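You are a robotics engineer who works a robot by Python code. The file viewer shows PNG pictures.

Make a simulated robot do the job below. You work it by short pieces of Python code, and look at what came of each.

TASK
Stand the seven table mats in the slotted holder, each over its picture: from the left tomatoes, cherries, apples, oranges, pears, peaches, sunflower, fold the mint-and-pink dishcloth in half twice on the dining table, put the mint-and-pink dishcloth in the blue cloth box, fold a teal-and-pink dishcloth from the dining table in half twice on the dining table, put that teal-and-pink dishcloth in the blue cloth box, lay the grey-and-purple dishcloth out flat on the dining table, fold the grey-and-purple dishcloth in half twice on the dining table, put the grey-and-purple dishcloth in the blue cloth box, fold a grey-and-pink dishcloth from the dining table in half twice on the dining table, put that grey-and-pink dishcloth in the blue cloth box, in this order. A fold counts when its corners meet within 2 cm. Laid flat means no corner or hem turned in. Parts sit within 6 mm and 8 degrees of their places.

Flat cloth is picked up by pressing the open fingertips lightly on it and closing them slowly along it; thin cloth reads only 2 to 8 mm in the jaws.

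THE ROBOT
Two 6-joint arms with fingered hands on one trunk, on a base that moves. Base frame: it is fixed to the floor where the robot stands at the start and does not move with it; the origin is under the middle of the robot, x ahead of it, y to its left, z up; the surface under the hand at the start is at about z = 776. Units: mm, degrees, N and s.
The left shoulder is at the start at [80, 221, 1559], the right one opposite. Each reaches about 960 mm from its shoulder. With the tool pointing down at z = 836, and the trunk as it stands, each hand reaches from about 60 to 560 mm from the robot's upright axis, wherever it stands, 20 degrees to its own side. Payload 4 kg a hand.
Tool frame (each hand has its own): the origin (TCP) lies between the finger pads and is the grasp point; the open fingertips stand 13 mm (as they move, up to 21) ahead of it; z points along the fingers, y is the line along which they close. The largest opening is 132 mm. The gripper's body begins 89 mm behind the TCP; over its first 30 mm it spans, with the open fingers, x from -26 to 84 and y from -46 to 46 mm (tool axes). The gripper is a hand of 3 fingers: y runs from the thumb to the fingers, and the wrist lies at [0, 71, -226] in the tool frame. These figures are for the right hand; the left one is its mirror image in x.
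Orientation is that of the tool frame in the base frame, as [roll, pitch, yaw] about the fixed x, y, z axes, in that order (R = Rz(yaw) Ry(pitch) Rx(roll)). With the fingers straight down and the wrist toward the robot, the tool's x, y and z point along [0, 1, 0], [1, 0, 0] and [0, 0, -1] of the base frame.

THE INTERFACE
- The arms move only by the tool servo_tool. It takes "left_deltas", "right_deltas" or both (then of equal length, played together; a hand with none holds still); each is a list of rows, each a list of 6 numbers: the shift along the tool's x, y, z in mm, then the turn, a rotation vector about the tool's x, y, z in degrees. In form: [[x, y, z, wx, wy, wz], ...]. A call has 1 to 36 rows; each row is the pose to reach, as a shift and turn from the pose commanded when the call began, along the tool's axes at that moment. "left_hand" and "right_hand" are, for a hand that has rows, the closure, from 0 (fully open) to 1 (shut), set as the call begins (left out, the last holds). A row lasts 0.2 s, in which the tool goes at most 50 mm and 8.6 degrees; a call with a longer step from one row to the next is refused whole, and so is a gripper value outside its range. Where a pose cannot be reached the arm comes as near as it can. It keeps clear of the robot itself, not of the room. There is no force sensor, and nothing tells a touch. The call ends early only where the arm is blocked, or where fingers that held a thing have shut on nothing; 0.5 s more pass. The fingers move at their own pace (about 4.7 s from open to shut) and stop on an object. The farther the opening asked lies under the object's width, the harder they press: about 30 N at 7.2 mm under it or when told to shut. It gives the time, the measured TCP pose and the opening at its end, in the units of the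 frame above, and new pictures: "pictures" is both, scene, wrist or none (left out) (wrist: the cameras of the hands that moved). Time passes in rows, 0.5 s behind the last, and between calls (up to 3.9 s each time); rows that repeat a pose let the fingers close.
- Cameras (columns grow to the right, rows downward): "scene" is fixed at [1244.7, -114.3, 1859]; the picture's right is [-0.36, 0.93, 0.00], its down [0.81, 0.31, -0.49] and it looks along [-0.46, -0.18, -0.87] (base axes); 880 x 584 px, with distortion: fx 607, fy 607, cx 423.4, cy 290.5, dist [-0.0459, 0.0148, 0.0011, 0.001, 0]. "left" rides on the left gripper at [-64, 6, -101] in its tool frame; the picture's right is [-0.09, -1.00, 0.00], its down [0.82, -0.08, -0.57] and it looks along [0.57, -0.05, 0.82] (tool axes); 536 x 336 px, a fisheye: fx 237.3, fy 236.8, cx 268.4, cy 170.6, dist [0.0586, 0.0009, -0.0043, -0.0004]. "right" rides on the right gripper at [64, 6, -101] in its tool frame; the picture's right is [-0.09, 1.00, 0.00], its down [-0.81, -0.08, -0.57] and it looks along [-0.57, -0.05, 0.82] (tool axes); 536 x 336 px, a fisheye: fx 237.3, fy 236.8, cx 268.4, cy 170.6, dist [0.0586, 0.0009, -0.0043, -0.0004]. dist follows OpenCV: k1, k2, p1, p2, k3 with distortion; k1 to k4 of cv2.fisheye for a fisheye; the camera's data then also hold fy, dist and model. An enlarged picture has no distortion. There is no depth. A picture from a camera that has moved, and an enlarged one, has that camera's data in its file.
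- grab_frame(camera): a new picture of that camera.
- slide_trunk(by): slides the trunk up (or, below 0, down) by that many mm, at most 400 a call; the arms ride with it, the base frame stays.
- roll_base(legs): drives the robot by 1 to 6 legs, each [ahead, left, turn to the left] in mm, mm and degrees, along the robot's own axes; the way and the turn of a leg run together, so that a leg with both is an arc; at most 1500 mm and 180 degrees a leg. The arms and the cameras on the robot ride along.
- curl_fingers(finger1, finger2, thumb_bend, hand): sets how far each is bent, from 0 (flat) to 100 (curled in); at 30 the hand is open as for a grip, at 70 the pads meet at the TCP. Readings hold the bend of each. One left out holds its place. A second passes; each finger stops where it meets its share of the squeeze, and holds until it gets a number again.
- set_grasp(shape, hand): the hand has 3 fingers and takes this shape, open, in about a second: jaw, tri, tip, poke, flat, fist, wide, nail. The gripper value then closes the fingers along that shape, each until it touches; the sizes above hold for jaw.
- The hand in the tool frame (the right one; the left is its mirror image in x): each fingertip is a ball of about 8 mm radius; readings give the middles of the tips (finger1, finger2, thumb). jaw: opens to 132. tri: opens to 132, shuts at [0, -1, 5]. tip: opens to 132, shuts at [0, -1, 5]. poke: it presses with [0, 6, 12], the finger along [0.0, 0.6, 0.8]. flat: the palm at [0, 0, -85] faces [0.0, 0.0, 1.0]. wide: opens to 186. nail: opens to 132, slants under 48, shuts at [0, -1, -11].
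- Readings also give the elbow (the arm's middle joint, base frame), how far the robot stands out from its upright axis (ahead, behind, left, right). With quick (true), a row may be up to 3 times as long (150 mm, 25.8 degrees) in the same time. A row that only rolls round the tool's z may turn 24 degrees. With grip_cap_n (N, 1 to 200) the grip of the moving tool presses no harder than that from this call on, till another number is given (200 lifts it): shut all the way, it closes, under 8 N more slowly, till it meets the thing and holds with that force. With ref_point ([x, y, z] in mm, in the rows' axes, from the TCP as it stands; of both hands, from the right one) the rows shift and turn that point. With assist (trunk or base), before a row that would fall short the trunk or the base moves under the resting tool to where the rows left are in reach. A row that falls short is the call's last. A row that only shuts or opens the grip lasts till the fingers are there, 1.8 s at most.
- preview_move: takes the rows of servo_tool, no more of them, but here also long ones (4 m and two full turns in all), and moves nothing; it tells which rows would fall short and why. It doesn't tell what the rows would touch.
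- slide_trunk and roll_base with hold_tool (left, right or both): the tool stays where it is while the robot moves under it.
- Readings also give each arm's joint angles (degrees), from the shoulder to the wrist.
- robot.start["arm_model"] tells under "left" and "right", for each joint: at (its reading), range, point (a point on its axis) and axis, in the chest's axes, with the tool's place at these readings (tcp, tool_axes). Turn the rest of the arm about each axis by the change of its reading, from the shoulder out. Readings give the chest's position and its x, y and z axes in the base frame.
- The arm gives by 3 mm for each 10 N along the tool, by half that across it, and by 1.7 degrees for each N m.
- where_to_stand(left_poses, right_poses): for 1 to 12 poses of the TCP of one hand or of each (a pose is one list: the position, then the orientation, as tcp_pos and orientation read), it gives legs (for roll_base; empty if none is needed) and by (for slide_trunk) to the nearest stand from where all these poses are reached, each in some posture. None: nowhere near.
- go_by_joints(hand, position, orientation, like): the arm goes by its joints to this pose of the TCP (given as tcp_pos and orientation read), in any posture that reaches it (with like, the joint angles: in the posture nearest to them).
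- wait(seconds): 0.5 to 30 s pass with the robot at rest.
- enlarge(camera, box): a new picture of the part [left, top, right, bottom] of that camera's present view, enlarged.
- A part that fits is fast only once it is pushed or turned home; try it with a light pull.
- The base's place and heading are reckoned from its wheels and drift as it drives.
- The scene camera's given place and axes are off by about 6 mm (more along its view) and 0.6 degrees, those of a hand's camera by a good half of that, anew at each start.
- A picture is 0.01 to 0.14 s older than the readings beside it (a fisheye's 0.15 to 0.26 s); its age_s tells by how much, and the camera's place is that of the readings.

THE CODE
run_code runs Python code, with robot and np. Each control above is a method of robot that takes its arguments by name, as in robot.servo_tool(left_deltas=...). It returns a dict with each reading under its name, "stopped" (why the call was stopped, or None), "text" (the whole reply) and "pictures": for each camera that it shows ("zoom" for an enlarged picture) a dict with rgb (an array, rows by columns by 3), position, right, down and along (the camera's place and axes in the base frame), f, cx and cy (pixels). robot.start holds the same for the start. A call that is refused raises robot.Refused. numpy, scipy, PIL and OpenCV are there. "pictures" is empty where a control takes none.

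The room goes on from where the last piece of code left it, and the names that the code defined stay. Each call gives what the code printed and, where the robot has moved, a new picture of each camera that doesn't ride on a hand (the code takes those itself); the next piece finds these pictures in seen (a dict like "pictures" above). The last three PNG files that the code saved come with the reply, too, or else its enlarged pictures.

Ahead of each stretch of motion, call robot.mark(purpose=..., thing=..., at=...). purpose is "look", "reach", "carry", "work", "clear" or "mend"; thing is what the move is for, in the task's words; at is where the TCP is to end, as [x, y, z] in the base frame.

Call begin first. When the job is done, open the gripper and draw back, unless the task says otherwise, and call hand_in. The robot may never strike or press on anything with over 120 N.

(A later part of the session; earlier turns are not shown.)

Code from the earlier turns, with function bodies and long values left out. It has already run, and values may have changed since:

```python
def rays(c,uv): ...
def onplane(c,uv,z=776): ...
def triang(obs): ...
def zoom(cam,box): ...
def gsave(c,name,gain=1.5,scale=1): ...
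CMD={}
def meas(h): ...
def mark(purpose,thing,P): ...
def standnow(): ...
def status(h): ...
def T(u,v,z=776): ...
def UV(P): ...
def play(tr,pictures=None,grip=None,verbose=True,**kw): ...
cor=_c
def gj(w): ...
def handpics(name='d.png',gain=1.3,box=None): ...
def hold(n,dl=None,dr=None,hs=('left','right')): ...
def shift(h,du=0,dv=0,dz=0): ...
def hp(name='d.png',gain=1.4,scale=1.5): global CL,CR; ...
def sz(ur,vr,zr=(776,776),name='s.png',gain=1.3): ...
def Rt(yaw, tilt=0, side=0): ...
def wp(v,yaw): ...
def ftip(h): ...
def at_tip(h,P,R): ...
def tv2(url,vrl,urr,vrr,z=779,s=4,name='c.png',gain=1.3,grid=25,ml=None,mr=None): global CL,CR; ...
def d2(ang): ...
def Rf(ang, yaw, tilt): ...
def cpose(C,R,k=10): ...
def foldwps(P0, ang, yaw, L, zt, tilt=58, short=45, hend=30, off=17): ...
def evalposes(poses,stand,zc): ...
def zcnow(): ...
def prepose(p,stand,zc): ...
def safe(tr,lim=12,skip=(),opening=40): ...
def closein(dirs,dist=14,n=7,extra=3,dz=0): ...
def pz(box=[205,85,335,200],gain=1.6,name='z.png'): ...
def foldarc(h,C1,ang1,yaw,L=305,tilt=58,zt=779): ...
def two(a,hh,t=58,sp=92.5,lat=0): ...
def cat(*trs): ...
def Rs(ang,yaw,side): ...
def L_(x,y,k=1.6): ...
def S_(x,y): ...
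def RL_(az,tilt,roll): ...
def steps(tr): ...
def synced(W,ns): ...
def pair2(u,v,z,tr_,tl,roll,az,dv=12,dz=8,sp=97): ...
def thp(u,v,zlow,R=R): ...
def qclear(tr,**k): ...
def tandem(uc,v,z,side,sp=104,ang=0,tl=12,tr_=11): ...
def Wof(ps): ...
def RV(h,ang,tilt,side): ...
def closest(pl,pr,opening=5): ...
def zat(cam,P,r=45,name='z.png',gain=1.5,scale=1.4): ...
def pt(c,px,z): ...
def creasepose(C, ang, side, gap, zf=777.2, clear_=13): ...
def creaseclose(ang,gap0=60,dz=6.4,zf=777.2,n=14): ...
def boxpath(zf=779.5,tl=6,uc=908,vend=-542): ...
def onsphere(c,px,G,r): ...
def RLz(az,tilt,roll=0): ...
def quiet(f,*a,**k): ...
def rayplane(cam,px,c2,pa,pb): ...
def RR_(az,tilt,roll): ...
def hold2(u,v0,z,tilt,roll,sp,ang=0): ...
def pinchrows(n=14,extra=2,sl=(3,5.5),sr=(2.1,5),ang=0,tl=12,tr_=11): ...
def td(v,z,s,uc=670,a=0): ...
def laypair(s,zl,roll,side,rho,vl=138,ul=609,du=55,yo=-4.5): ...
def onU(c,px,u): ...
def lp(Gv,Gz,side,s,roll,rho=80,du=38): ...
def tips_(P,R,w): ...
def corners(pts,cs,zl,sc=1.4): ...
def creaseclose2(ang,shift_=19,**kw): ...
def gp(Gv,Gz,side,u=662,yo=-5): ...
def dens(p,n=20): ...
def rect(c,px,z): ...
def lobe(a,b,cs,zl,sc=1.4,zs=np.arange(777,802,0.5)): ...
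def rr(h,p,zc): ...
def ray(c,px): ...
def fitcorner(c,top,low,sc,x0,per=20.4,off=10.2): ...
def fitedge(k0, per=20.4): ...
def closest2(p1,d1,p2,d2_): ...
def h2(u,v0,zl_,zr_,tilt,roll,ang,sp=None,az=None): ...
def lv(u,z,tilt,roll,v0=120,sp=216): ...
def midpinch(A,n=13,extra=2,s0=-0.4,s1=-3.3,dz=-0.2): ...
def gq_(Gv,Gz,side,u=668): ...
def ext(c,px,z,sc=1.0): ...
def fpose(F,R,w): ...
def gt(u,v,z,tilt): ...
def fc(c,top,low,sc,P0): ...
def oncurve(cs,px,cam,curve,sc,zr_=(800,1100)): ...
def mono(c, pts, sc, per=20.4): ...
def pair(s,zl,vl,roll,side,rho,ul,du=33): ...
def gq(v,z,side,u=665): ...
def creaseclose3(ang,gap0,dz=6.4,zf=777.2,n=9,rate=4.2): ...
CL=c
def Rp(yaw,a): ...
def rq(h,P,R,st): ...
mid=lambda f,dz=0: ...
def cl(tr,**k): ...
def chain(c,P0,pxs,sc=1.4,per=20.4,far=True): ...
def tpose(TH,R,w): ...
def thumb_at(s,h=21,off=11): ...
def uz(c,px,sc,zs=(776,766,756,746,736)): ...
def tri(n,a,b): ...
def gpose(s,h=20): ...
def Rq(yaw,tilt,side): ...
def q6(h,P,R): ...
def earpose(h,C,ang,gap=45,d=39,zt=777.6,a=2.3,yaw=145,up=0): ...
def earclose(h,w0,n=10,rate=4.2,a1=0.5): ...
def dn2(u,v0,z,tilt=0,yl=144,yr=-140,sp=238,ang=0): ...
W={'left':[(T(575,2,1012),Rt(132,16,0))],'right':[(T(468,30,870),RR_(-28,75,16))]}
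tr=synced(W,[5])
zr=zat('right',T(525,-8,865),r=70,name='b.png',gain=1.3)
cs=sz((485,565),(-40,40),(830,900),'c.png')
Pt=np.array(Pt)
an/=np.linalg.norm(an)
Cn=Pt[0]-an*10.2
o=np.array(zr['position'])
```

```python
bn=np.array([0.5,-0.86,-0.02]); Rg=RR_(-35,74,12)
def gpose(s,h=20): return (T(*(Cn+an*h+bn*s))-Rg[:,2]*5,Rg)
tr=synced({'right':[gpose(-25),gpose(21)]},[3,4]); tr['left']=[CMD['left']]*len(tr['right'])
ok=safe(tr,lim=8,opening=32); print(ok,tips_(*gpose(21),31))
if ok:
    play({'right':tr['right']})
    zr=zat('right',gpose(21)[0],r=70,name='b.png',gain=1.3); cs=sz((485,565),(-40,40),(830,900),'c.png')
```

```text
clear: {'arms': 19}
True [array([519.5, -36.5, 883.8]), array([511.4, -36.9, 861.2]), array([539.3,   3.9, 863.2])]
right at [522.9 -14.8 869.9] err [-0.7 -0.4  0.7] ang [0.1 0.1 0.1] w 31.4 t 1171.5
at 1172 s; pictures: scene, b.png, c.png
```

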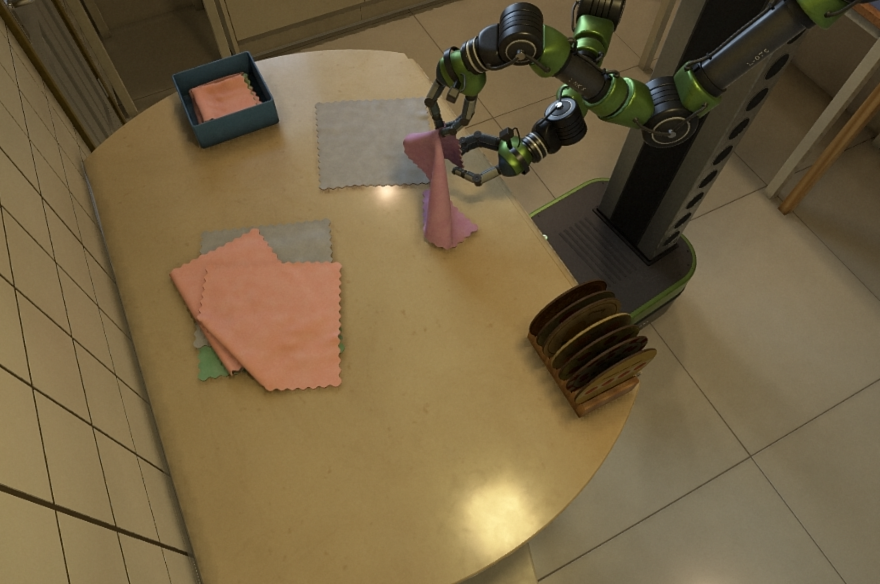

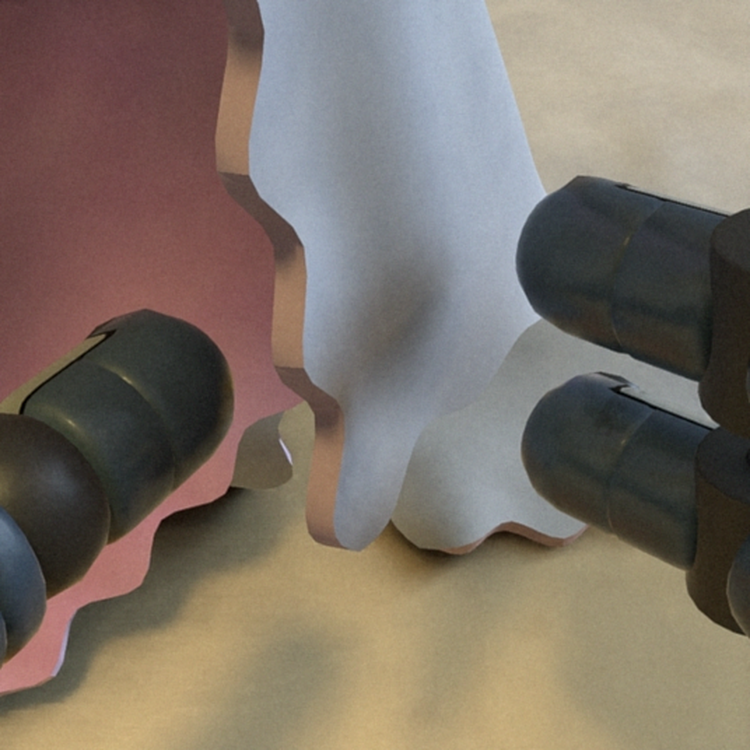

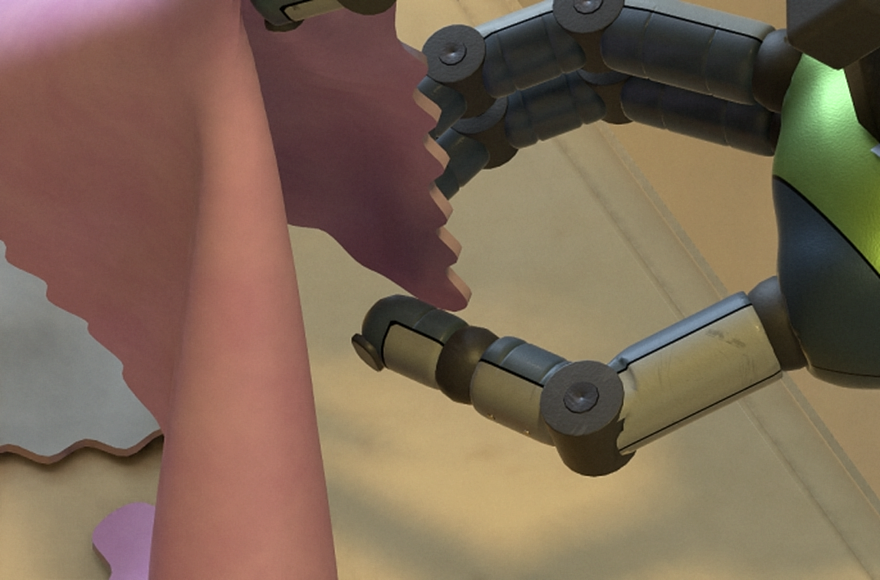

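```python
play({'right':[CMD['right']]*7},grip={'right':1},grip_cap_n=10); status('right')
zr=zat('right',CMD['right'][0],r=70,name='b.png',gain=1.3)
W={'left':[(T(590,75,1000),Rt(112,18,0)),(T(600,145,960),Rt(95,28,0))],'right':[(T(530,-20,915),RR_(-18,75,36)),(T(560,10,1005),RR_(-2,78,66))]}
tr=synced(W,[4,5]); ok=safe(tr,lim=8,opening=10); print(ok,[round(np.linalg.norm(a[0]-b[0])) for a,b in zip(tr['left'],tr['right'])])
```

```text
right at [522.9 -14.7 869.3] err [-0.6 -0.4  0.1] ang [0.  0.2 0.1] w 0.0 t 1174.9
right tips [[12.1, 2.8, 6.7], [-12.9, 3.8, 6.9], [0.4, -8.6, 4.6]] low z [871.4 848.  857.7] bend [71.0, 71.0, 70.0]
clear: {'arms': 40}
True [152, 150, 147, 143, 141, 141, 140, 138, 136, 139, 144, 148]
at 1175 s; pictures: scene, b.png
```

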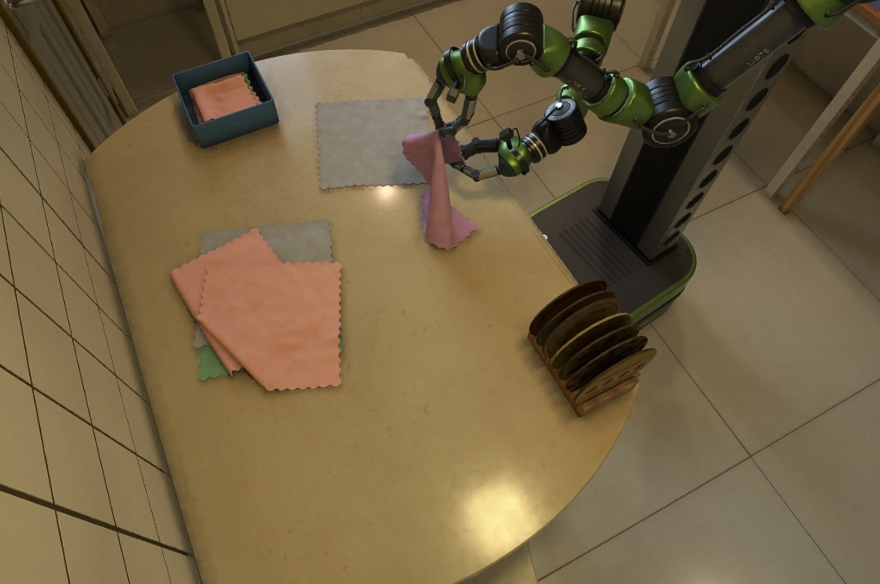

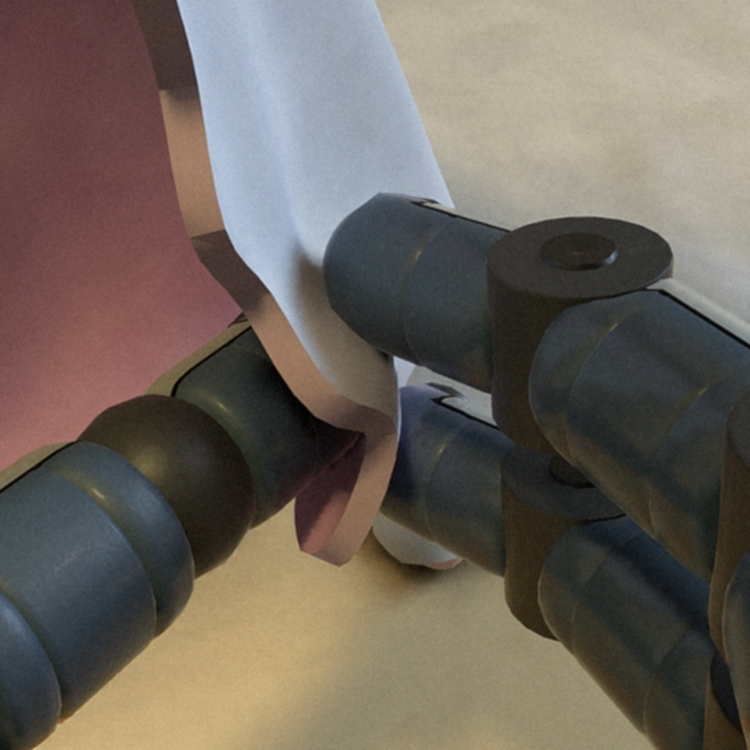

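```python
mark('work','grey-and-purple dishcloth',T(600,20,1120)); play(tr,grip_cap_n=12)
W={'left':[(T(600,150,962),Rt(95,28,0)),(T(560,175,975),Rt(92,42,0)),(T(470,150,925),RL_(-10,68,0))],'right':[(T(562,10,1010),RR_(-2,78,68)),(T(580,20,1070),RR_(0,80,78)),(T(610,25,1122),RR_(0,82,85))]}
t2=synced(W,[3,3,5]); ok=safe(t2,lim=8,opening=30); print(ok,[round(np.linalg.norm(a[0]-b[0])) for a,b in zip(t2['left'],t2['right'])])
if ok: play(t2,grip={'left':gj(30)})
```

```text
left at [599.3 143.5 961.6] err [-0.7 -1.5  1.6] ang [ 0.1 -0.3 -0.2] w 0.0 t 1178.0
right at [ 559.4   11.7 1005.2] err [-0.6  1.7  0.2] ang [-0.1  0.2 -0.2] w 0.0 t 1178.0
clear: {'col left': 43, 'arms': 29}
True [149, 150, 152, 155, 168, 184, 199, 219, 243, 262, 272]
left at [469.5 150.9 925.5] err [-0.5  0.9  0.5] ang [-0.2 -0.4  0. ] w 31.0 t 1180.8
right at [ 608.8   25.4 1122.5] err [-1.2  0.4  0.5] ang [-0.  -0.  -0.1] w 0.0 t 1180.8
at 1181 s; pictures: scene
```

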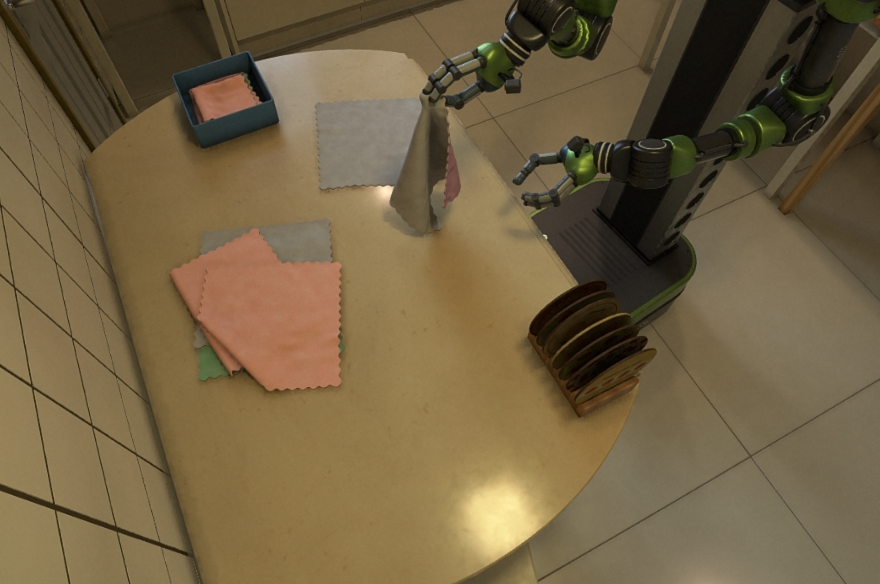

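```python
hp('a.png')
cs=sz((520,680),(-50,150),(790,1130),'b.png')
```

```text
at 1183 s; pictures: a.png, b.png
```

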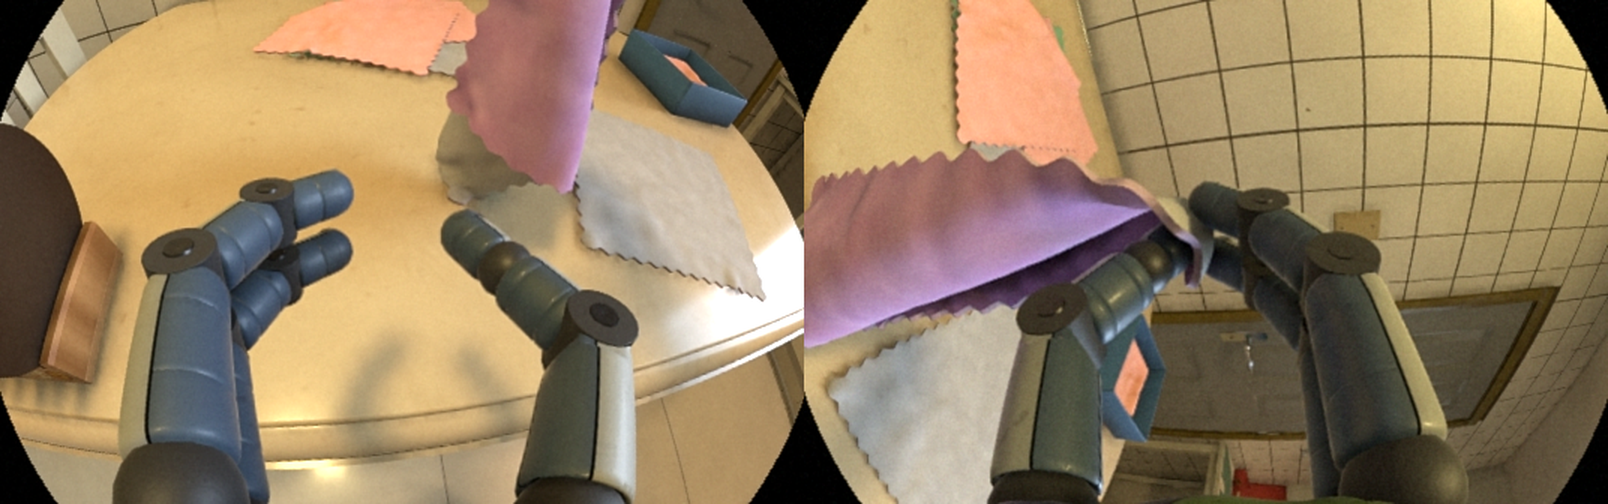

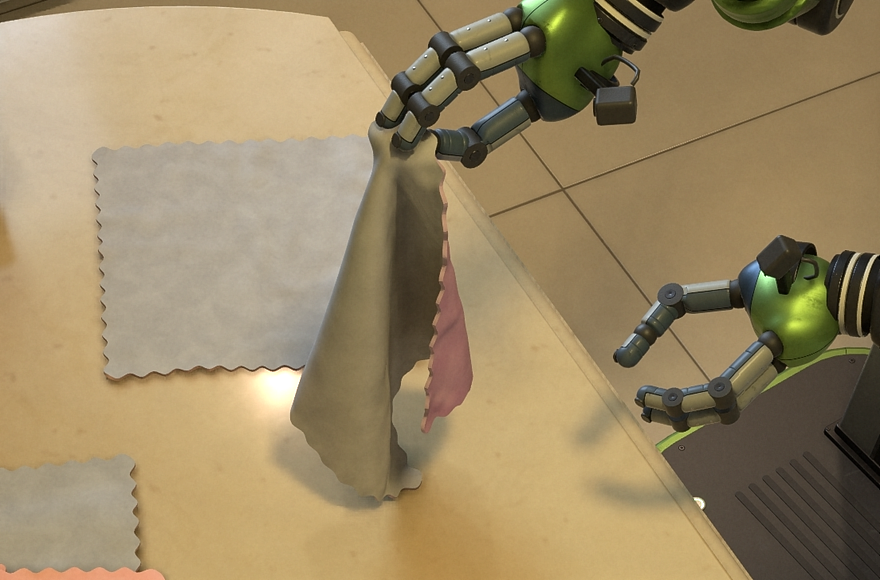

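```python
zl=zoom('left',[280,10,400,135]); gsave(zl,'a.png',1.4,1.4); zl=cor(zl,'left')
cs=sz((560,640),(20,110),(860,960),'c.png')
```

```text
at 1187 s; pictures: a.png, c.png
```

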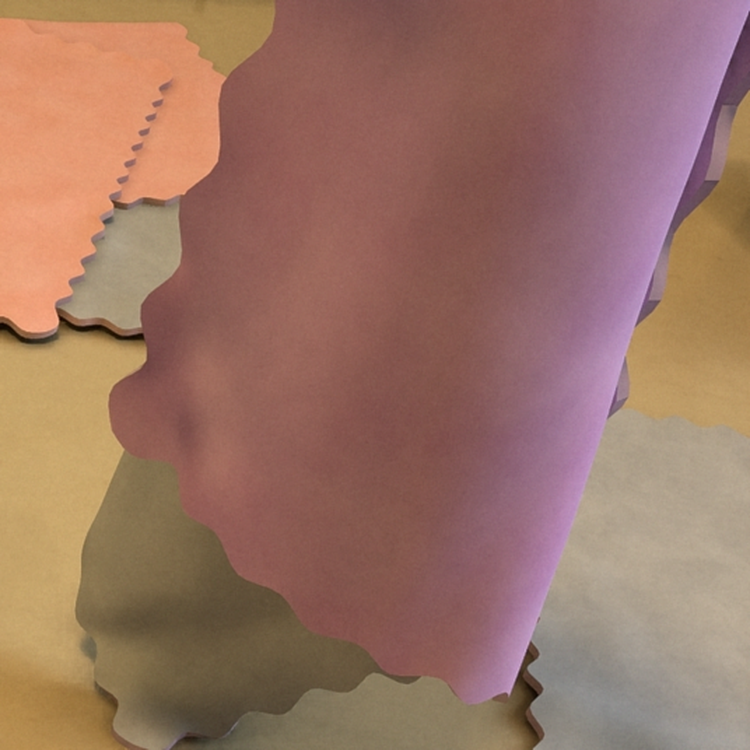

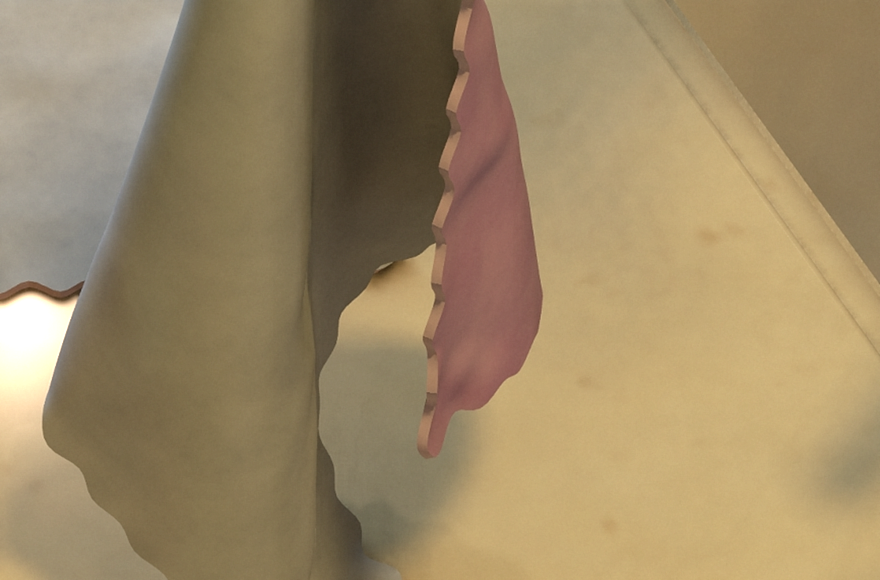

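```python
for a,b in [((110,400),(423,445)),((142,305),(432,392)),((180,205),(428,342)),((220,90),(436,285)),((190,512),(480,408)),((240,578),(517,375))]:
    P,res=triang([(zl,(a[0]/1.4,a[1]/1.4)),(cs,b)]); print(UV(P).round(1),np.round(res,1))
fc(zl,[(110,400),(142,305),(180,205),(220,90)],[(135,457),(190,512),(240,578)],1.4,T(610,90,890))
zc=zcnow()
for az in (55,65,76,85):
    print(az,[rq('right',P,RR_(az,82,85),standnow()) for P in ((610,25,1122),(580,60,1122),(560,100,1122))])
for az in (-40,-55,-70):
    print(az,[rq('left',(560,100,900),RL_(az,t,r),standnow()) for t,r in ((68,0),(68,15))])
```

```text
[619.5  94.2 886.9] [0.5 0.5]
[617.   92.9 908.9] [1.2 1.2]
[617.2  89.7 927.6] [1.5 1.5]
[614.3  87.8 947.6] [1. 1.]
[593.9  80.1 875.3] [1.9 1.9]
[576.9  71.5 871. ] [1.7 1.7]
(np.float64(2.65), [624.0, 93.0, 877.0], [-0.09, -0.09, 0.99], [-0.87, -0.48, -0.12], -151)
55 [[4, 16, 115, 36, -103, -33], [-1, 13, 120, 33, -102, -29], [-7, 11, 123, 30, -101, -24]]
65 [[7, 21, 109, 41, -107, -42], [2, 17, 115, 39, -107, -38], [-4, 15, 117, 37, -105, -34]]
76 [[8, 26, 101, 46, -112, -52], [4, 22, 107, 45, -111, -48], [-1, 20, 110, 43, -109, -44]]
85 [None, None, None]
-40 [[-4, 7, 86, 73, -86, 19], [-5, 7, 89, 63, -89, 11]]
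-55 [[-2, 16, 75, 73, -102, 11], [-2, 16, 77, 64, -103, 1]]
-70 [None, None]
at 1187 s; pictures: none, as the robot has not moved
```

```python
W={'right':[(T(600,50,1136),RR_(75,82,85))],'left':[(T(505,140,912),RL_(-52,68,0))]}
tr=synced(W,[11]); ok=safe(tr,lim=8,opening=30); print(ok)
if ok:
    mark('reach','grey-and-purple dishcloth',T(545,60,908)); play(tr)
```

```text
clear: {'col left': 39, 'mats left': -19}
False
at 1187 s; pictures: none, as the robot has not moved
```

```python
hp('a.png'); zl=zat('left',T(545,75,905),r=70,name='b.png',gain=1.4)
cs=sz((505,590),(35,125),(870,950),'c.png')
```

```text
at 1192 s; pictures: a.png, b.png, c.png
```

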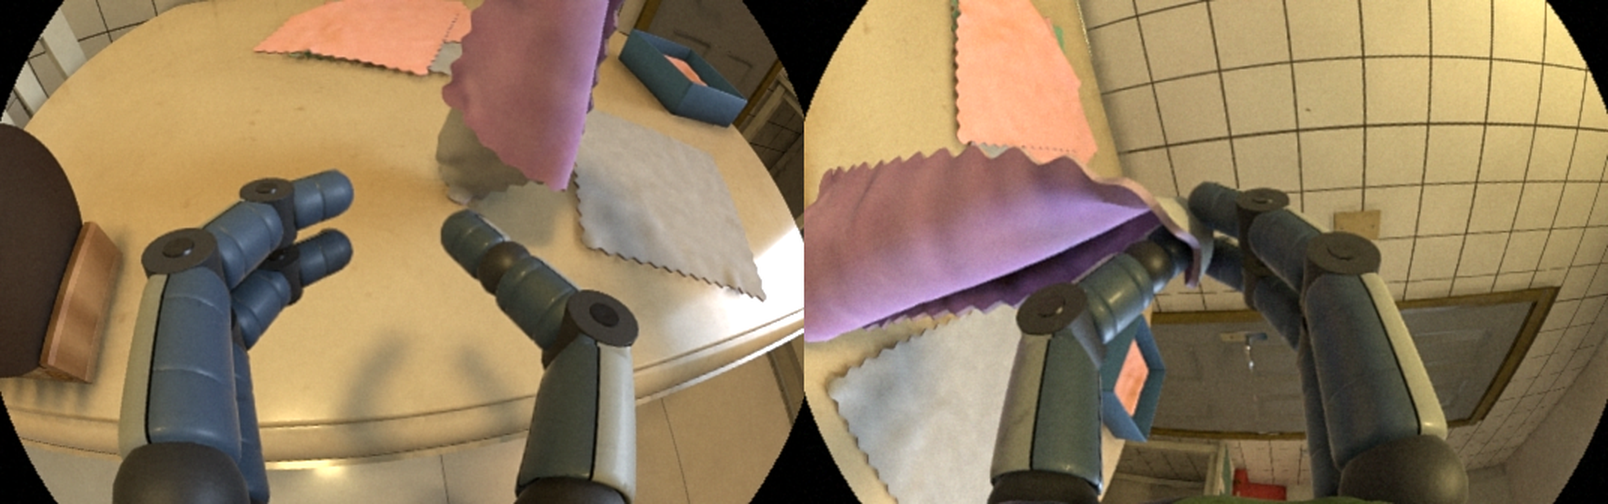

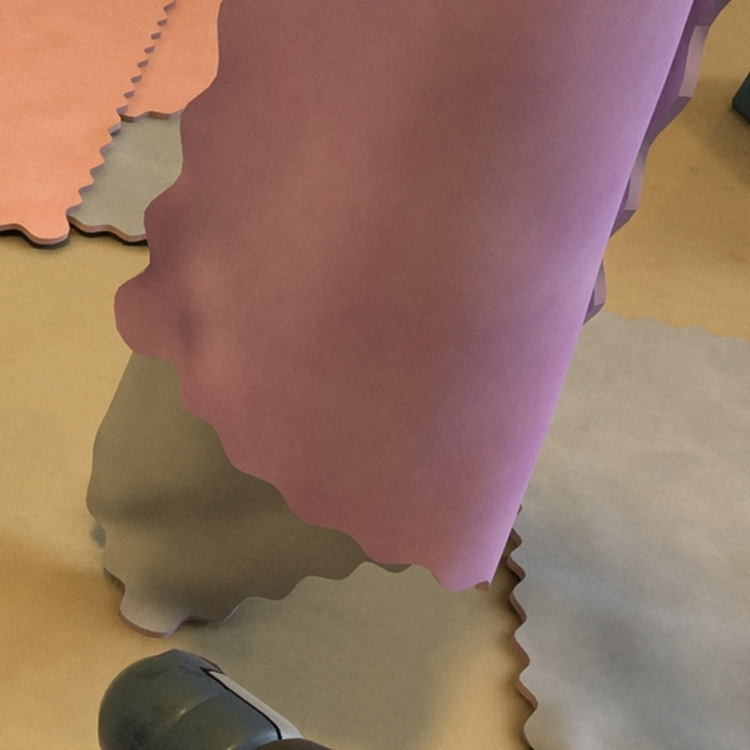

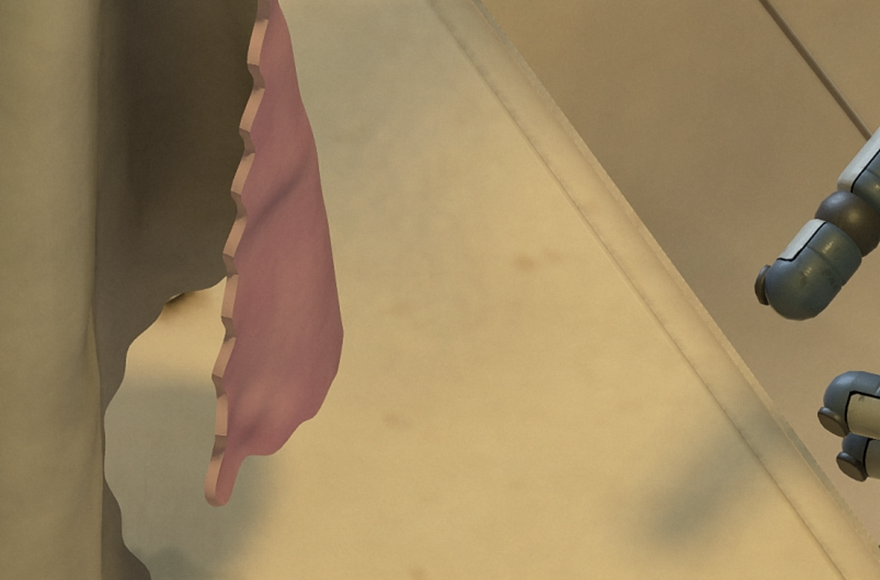

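```python
for dv in (-45,-60):
  for az in (-52,-46):
    W={'right':[(T(600,50+dv,1143),RR_(75,82,85))],'left':[(T(505,138+dv,920),RL_(az,68,0))]}
    tr=synced(W,[11]); print(dv,az,safe(tr,lim=12,opening=30), rq('left',(545,60+dv,915),RL_(az,68,0),standnow()))
```

```text
unreachable right [ 600.    5. 1143.]
clear: {'col left': 41, 'mats left': 22}
-45 -52 False [-12, 11, 83, 73, -90, 19]
unreachable right [ 600.    5. 1143.]
clear: {'col left': 41, 'mats left': 33}
-45 -46 False [-14, 8, 87, 72, -83, 22]
unreachable right [ 600.3   -8.8 1142.3]
clear: {'col left': 41, 'mats left': 35}
-60 -52 False [-14, 11, 83, 73, -88, 20]
unreachable right [ 600.3   -8.8 1142.3]
clear: {'col left': 42, 'mats left': 46}
-60 -46 False [-16, 8, 87, 72, -81, 23]
at 1192 s; pictures: none, as the robot has not moved
```

```python
for P in ((600,0,1140),(570,0,1140),(570,0,1125),(540,0,1135)):
    print(P,[(az,t,q6('right',P,RR_(az,t,85))[1]) for az,t in ((68,82),(75,82),(75,88),(82,88),(75,94))])
```

```text
(600, 0, 1140) [(68, 82, -44), (75, 82, -50), (75, 88, -52), (82, 88, -58), (75, 94, -54)]
(570, 0, 1140) [(68, 82, -43), (75, 82, -48), (75, 88, -50), (82, 88, -55), (75, 94, -52)]
(570, 0, 1125) [(68, 82, -44), (75, 82, -50), (75, 88, -52), (82, 88, -57), (75, 94, -54)]
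(540, 0, 1135) [(68, 82, -42), (75, 82, -47), (75, 88, -49), (82, 88, -54), (75, 94, -51)]
at 1192 s; pictures: none, as the robot has not moved
```

```python
for P in ((600,0,1140),(570,0,1140),(570,0,1125)):
    print(P,[(az,t,q6('right',P,RR_(az,t,85))[0]) for az,t in ((68,82),(75,82),(75,88),(82,88),(75,94))])
W={'right':[(T(585,0,1140),RR_(74,88,85))],'left':[(T(492,84,918),RL_(-50,68,0))]}
tr=synced(W,[11]); ok=safe(tr,lim=12,opening=30); print(ok)
if ok:
    mark('reach','grey-and-purple dishcloth',T(532,10,912)); play(tr)
```

```text
(600, 0, 1140) [(68, 82, -113), (75, 82, -115), (75, 88, -111), (82, 88, -114), (75, 94, -106)]
(570, 0, 1140) [(68, 82, -114), (75, 82, -117), (75, 88, -112), (82, 88, -116), (75, 94, -107)]
(570, 0, 1125) [(68, 82, -113), (75, 82, -116), (75, 88, -111), (82, 88, -114), (75, 94, -106)]
clear: {'col left': 41, 'mats left': 34}
True
right at [ 583.8   -0.9 1141. ] err [-1.2 -0.9  1. ] ang [-0.3 -0.1  0. ] w 0.0 t 1195.0
left at [491.8  84.4 918.2] err [-0.2  0.4  0.2] ang [ 0.1 -0.3 -0.1] w 31.2 t 1195.0
at 1195 s; pictures: scene
```

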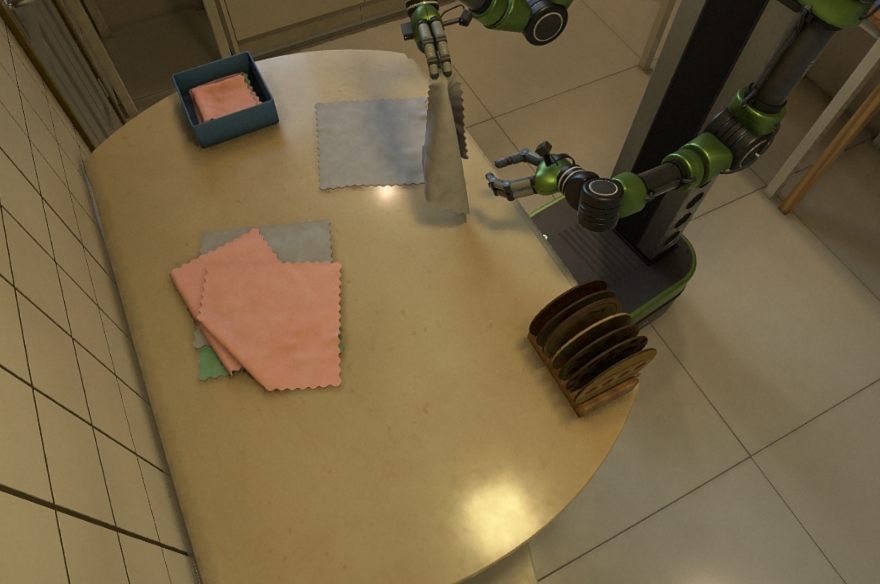

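```python
hp('a.png'); zl=zat('left',T(535,20,910),r=70,name='b.png',gain=1.4)
cs=sz((495,580),(-20,70),(870,950),'c.png')
```

```text
at 1200 s; pictures: a.png, b.png, c.png
```

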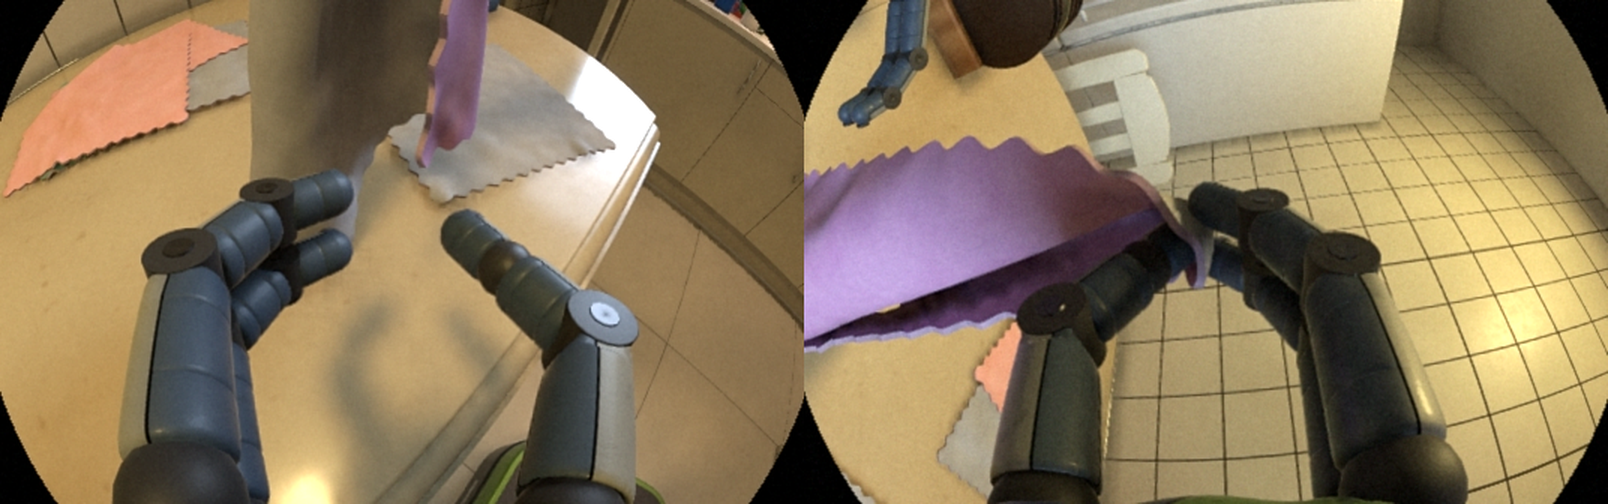

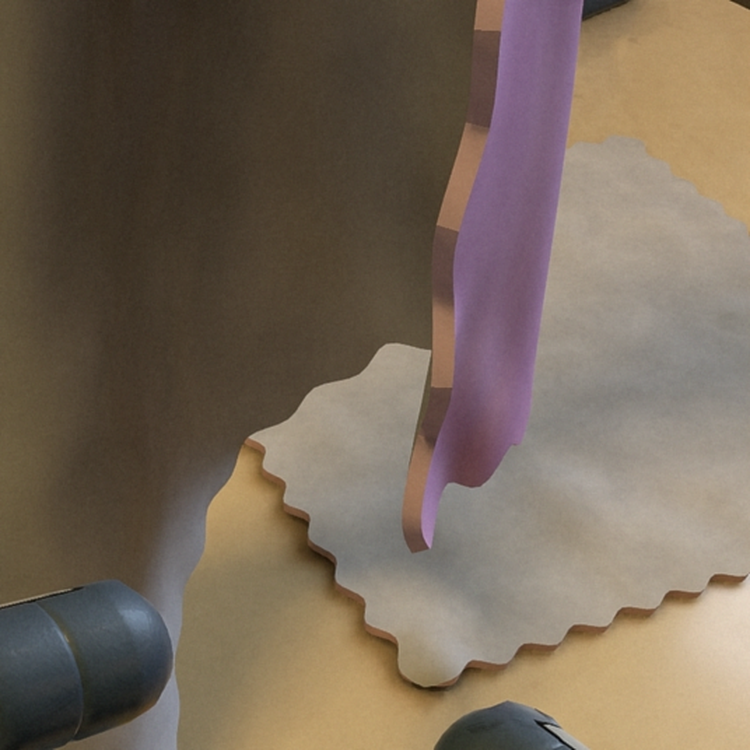

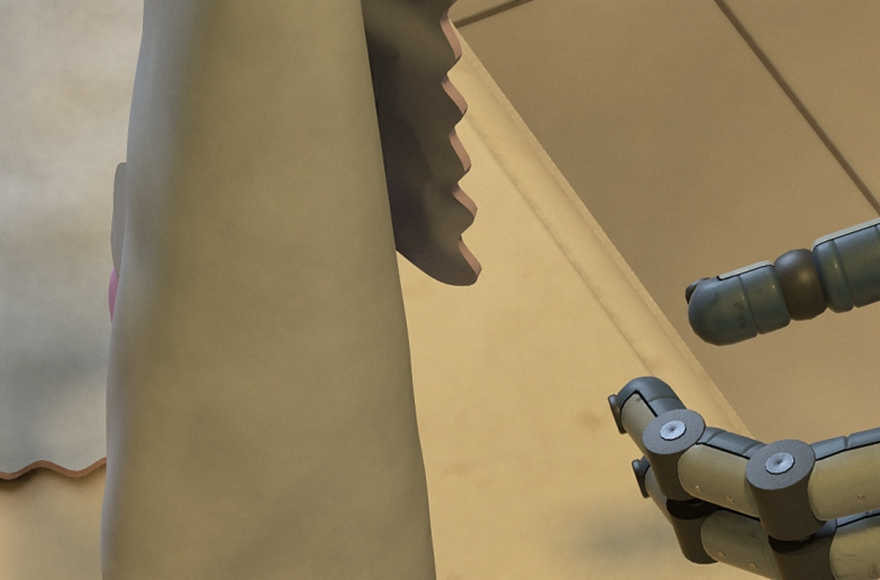

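```python
Pt=[]
for a,b in [((413,520),(479,267)),((442,388),(475,212)),((446,229),(469,164)),((487,32),(465,110))]:
    P,res=triang([(zl,(a[0]/1.4,a[1]/1.4)),(cs,b)]); Pt.append(UV(P)); print(UV(P).round(1),np.round(res,1))
Pt=np.array(Pt); an=Pt[2]-Pt[0]; an/=np.linalg.norm(an); Cn=Pt[0]-an*10.2
print(chain(zl,T(*Cn),[(425,548)],per=10.2)); print(chain(zl,T(*chain(zl,T(*Cn),[(425,548)],per=10.2)[0]),[(475,487),(520,445)]))
print(Cn,an.round(2))
```

```text
[520.8  21.3 904.6] [3.2 3.2]
[522.6  18.7 925.1] [2.2 2.2]
[526.6  19.6 946. ] [1.8 1.8]
[528.2  17.6 965.8] [0.6 0.6]
[[524.  14. 889.]]
[[528.  -6. 889.]
 [531. -26. 887.]]
[519.4  21.7 894.5] [ 0.1 -0.   1. ]
at 1200 s; pictures: none, as the robot has not moved
```

```python
for z in (900,925):
    print(z,'scene sil',[UV(np.ravel(onplane(cs,np.array(p,float),z))).round(0).tolist() for p in ((398,260),(408,340),(418,430))])
o=np.array(CL['position']); print(UV(o))
for p in ((167,40),(167,70),(167,100),(205,40),(205,80)):
    print(p,[UV(np.ravel(onplane(CL,np.array(p,float),z))).round(0).tolist() for z in (925,900,870)])
bn=np.array([0.25,-0.96,-0.12]); Rg=RL_(-56,68,0)
def gpose(s,h=20): return (T(*(Cn+an*h+bn*s))-Rg[:,2]*5,Rg)
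P,R=gpose(21); print(tips_(P,R,26),UV(P+R@np.array([0,45,-8])).round(0),UV(P+R@np.array([0,62,-35])).round(0))
```

```text
900 scene sil [[535.0, 2.0, 900.0], [546.0, 28.0, 900.0], [558.0, 56.0, 900.0]]
925 scene sil [[547.0, 22.0, 925.0], [557.0, 47.0, 925.0], [569.0, 74.0, 925.0]]
[ 450.5  140.7 1013.7]
(167, 40) [[625.0, 58.0, 925.0], [674.0, 34.0, 900.0], [733.0, 6.0, 870.0]]
(167, 70) [[584.0, 81.0, 925.0], [622.0, 65.0, 900.0], [667.0, 45.0, 870.0]]
(167, 100) [[557.0, 98.0, 925.0], [586.0, 86.0, 900.0], [622.0, 72.0, 870.0]]
(205, 40) [[600.0, 37.0, 925.0], [642.0, 8.0, 900.0], [693.0, -27.0, 870.0]]
(205, 80) [[555.0, 71.0, 925.0], [585.0, 51.0, 900.0], [621.0, 28.0, 870.0]]
[array([542.3,  16.2, 900.6]), array([547.3,   8.7, 922.9]), array([508.6, -10.8, 912.1])] [558.  36. 917.] [558.  66. 927.]
at 1200 s; pictures: none, as the robot has not moved
```

```python
Rg=RL_(-54,68,0)
tr=synced({'left':[gpose(-22),gpose(21)]},[2,4]); t2=dict(left=tr['left'],right=[CMD['right']]*len(tr['left']))
ok=safe(t2,lim=8,opening=28); print(ok)
if ok:
    play(tr,grip={'left':gj(27)})
    zl=zat('left',gpose(21)[0],r=70,name='b.png',gain=1.4); cs=sz((495,580),(-20,70),(870,950),'c.png')
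```

```text
clear: {'mats left': 40}
True
left at [524.5   4.4 913.7] err [-0.1 -0.1  0.1] ang [ 0.  -0.2 -0.1] w 26.9 t 1204.5
at 1205 s; pictures: scene, b.png, c.png
```

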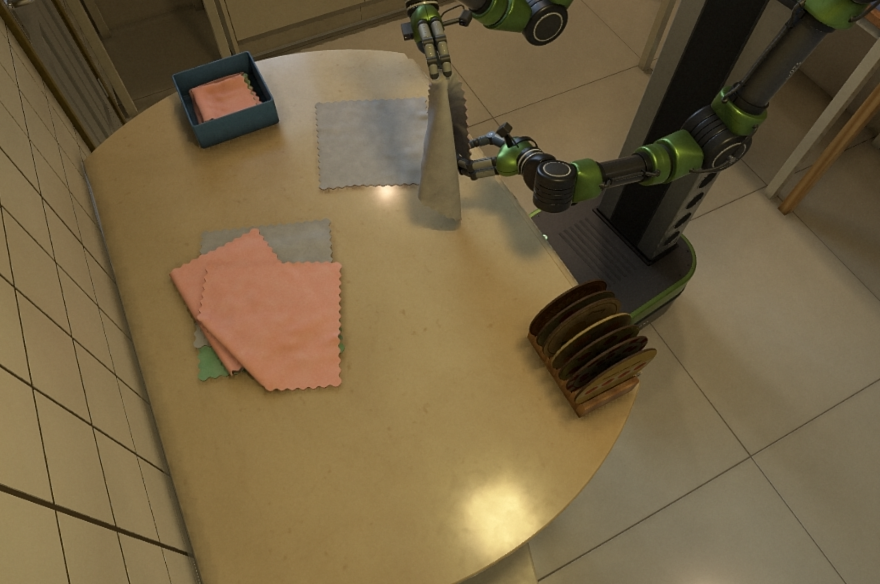

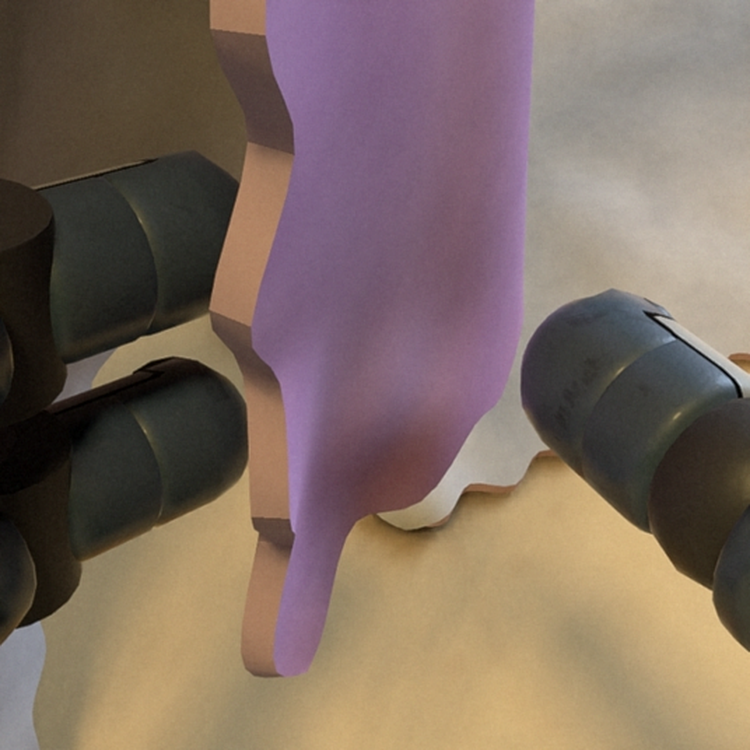

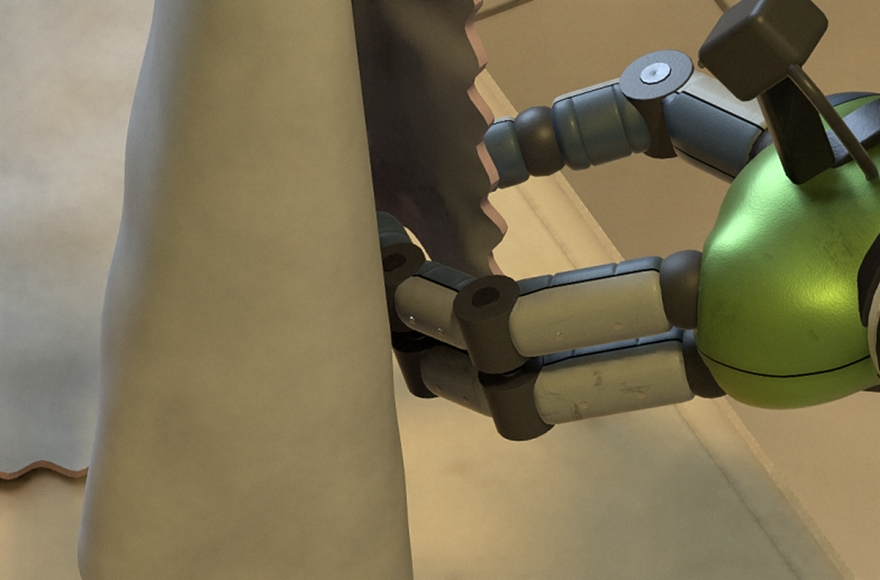

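```python
P0,R0=meas('left')
for a,b in [((272,522),(505,236)),((232,318),(497,182)),((240,32),(492,122))]:
    P,res=triang([(zl,(a[0]/1.4,a[1]/1.4)),(cs,b)]); print(UV(P).round(1),'tool',(R0.T@(P-P0)).round(1),np.round(res,1))
```

```text
[518.4  27.7 925.6] tool [ -2.7   8.7 -25.3] [0.4 0.4]
[522.4  27.1 947. ] tool [-23.7  11.5 -30.6] [0.2 0.2]
[523.9  24.1 966.8] tool [-43.3  11.  -34.8] [0.1 0.1]
at 1205 s; pictures: none, as the robot has not moved
```

```python
P0,R0=CMD['left']; G=(P0-R0[:,2]*6+R0[:,0]*6,R0)
play({'left':[G]*8},grip={'left':1},grip_cap_n=10); status('left')
zl=zat('left',G[0],r=70,name='b.png',gain=1.4); cs=sz((495,580),(-20,70),(870,950),'c.png')
print(np.linalg.norm(meas('left')[0]-meas('right')[0]))
```

```text
left at [519.9  11.  910.6] err [-0.2  0.2  0.3] ang [ 0.  -0.2 -0.1] w 0.0 t 1207.8
left tips [[-11.9, 5.5, 6.8], [11.8, 4.1, 6.2], [0.0, -6.4, 5.1]] low z [911.1 889.3 899.7] bend [70.0, 71.0, 70.0]
239.2499320794051
at 1208 s; pictures: scene, b.png, c.png
```

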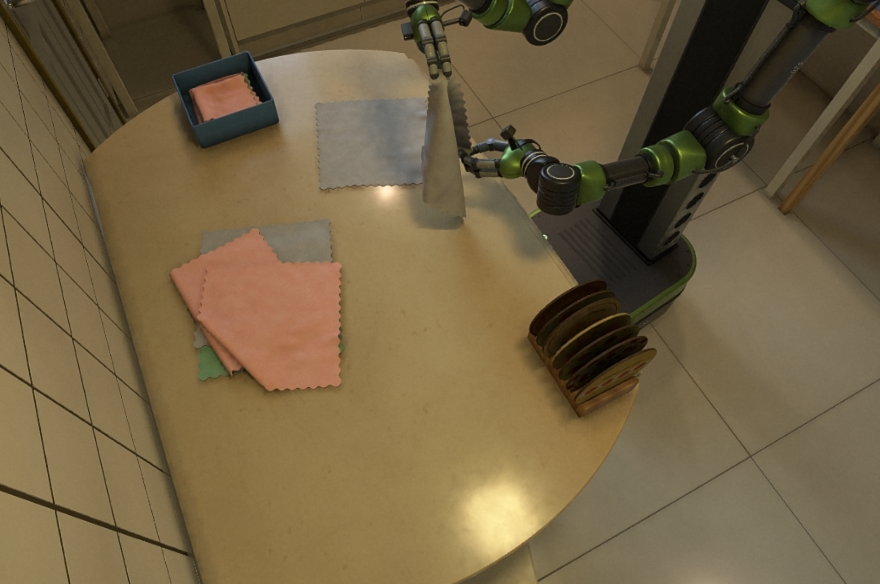

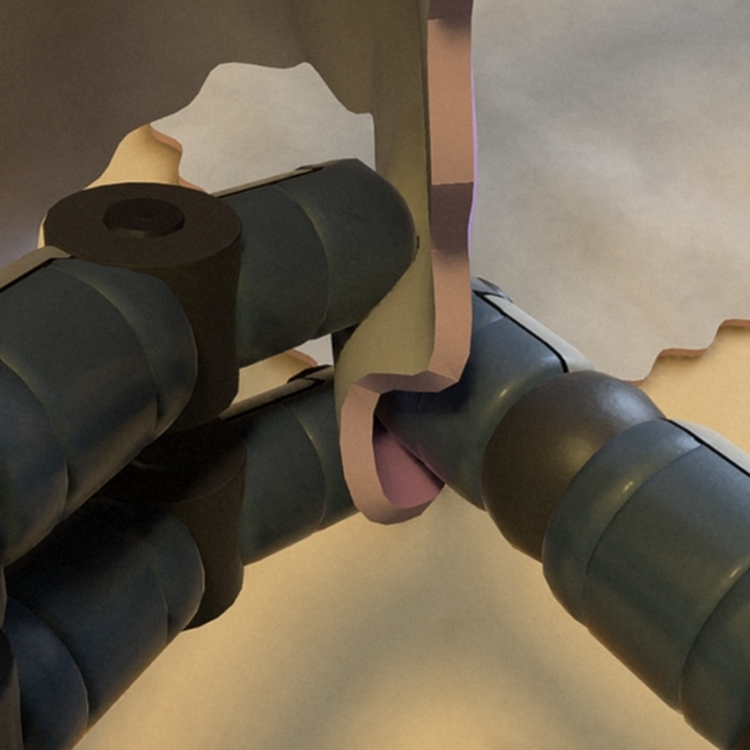

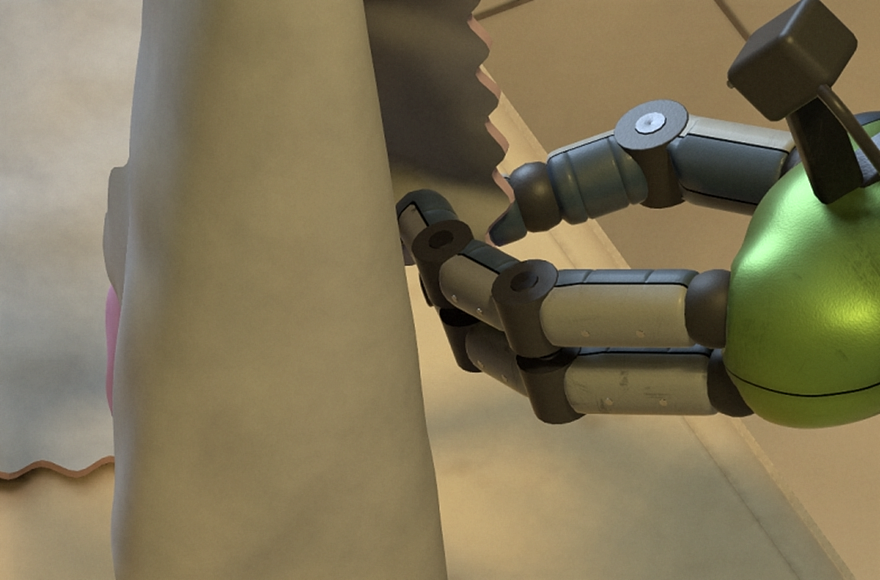

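```python
E=490; SP=236
H=hold2(E-2,140,1068,76,80,SP)
W={'left':[(T(492,100,935),RL_(-30,70,18)),(T(485,200,1000),RL_(-10,74,52)),H[0]],'right':[(T(560,10,1138),RR_(48,85,85)),(T(520,20,1115),RR_(20,80,82)),H[1]]}
tr=synced(W,[5,5,5]); ok=safe(tr,lim=8,opening=10); print(ok,[round(np.linalg.norm(a[0]-b[0])) for a,b in zip(tr['left'],tr['right'])])
if ok:
    mark('work','grey-and-purple dishcloth',H[1][0]); play(tr,grip_cap_n=12)
```

```text
clear: {'col left': 44}
True [239, 238, 236, 235, 233, 231, 227, 222, 219, 217, 217, 218, 221, 227, 233, 236]
left at [ 486.9  259.1 1067.9] err [-1.1  1.1 -0.1] ang [-0.   0.  -0.2] w 0.0 t 1212.2
right at [ 487.4   22.  1068.6] err [-0.6 -0.   0.6] ang [-0.2  0.2  0.1] w 0.0 t 1212.2
at 1212 s; pictures: scene
```

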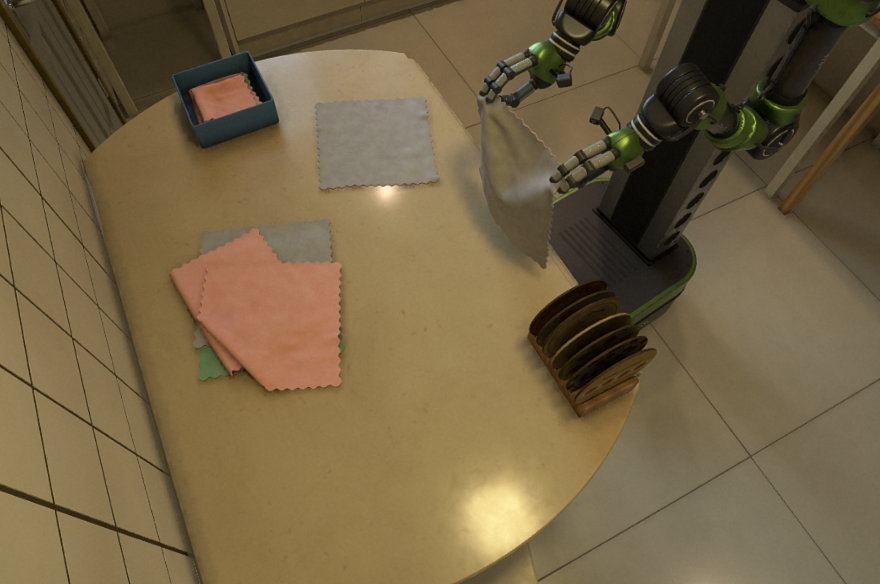

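```python
hp('a.png')
cs=sz((440,560),(-20,300),(780,1070),'b.png')
```

```text
at 1214 s; pictures: a.png, b.png
```

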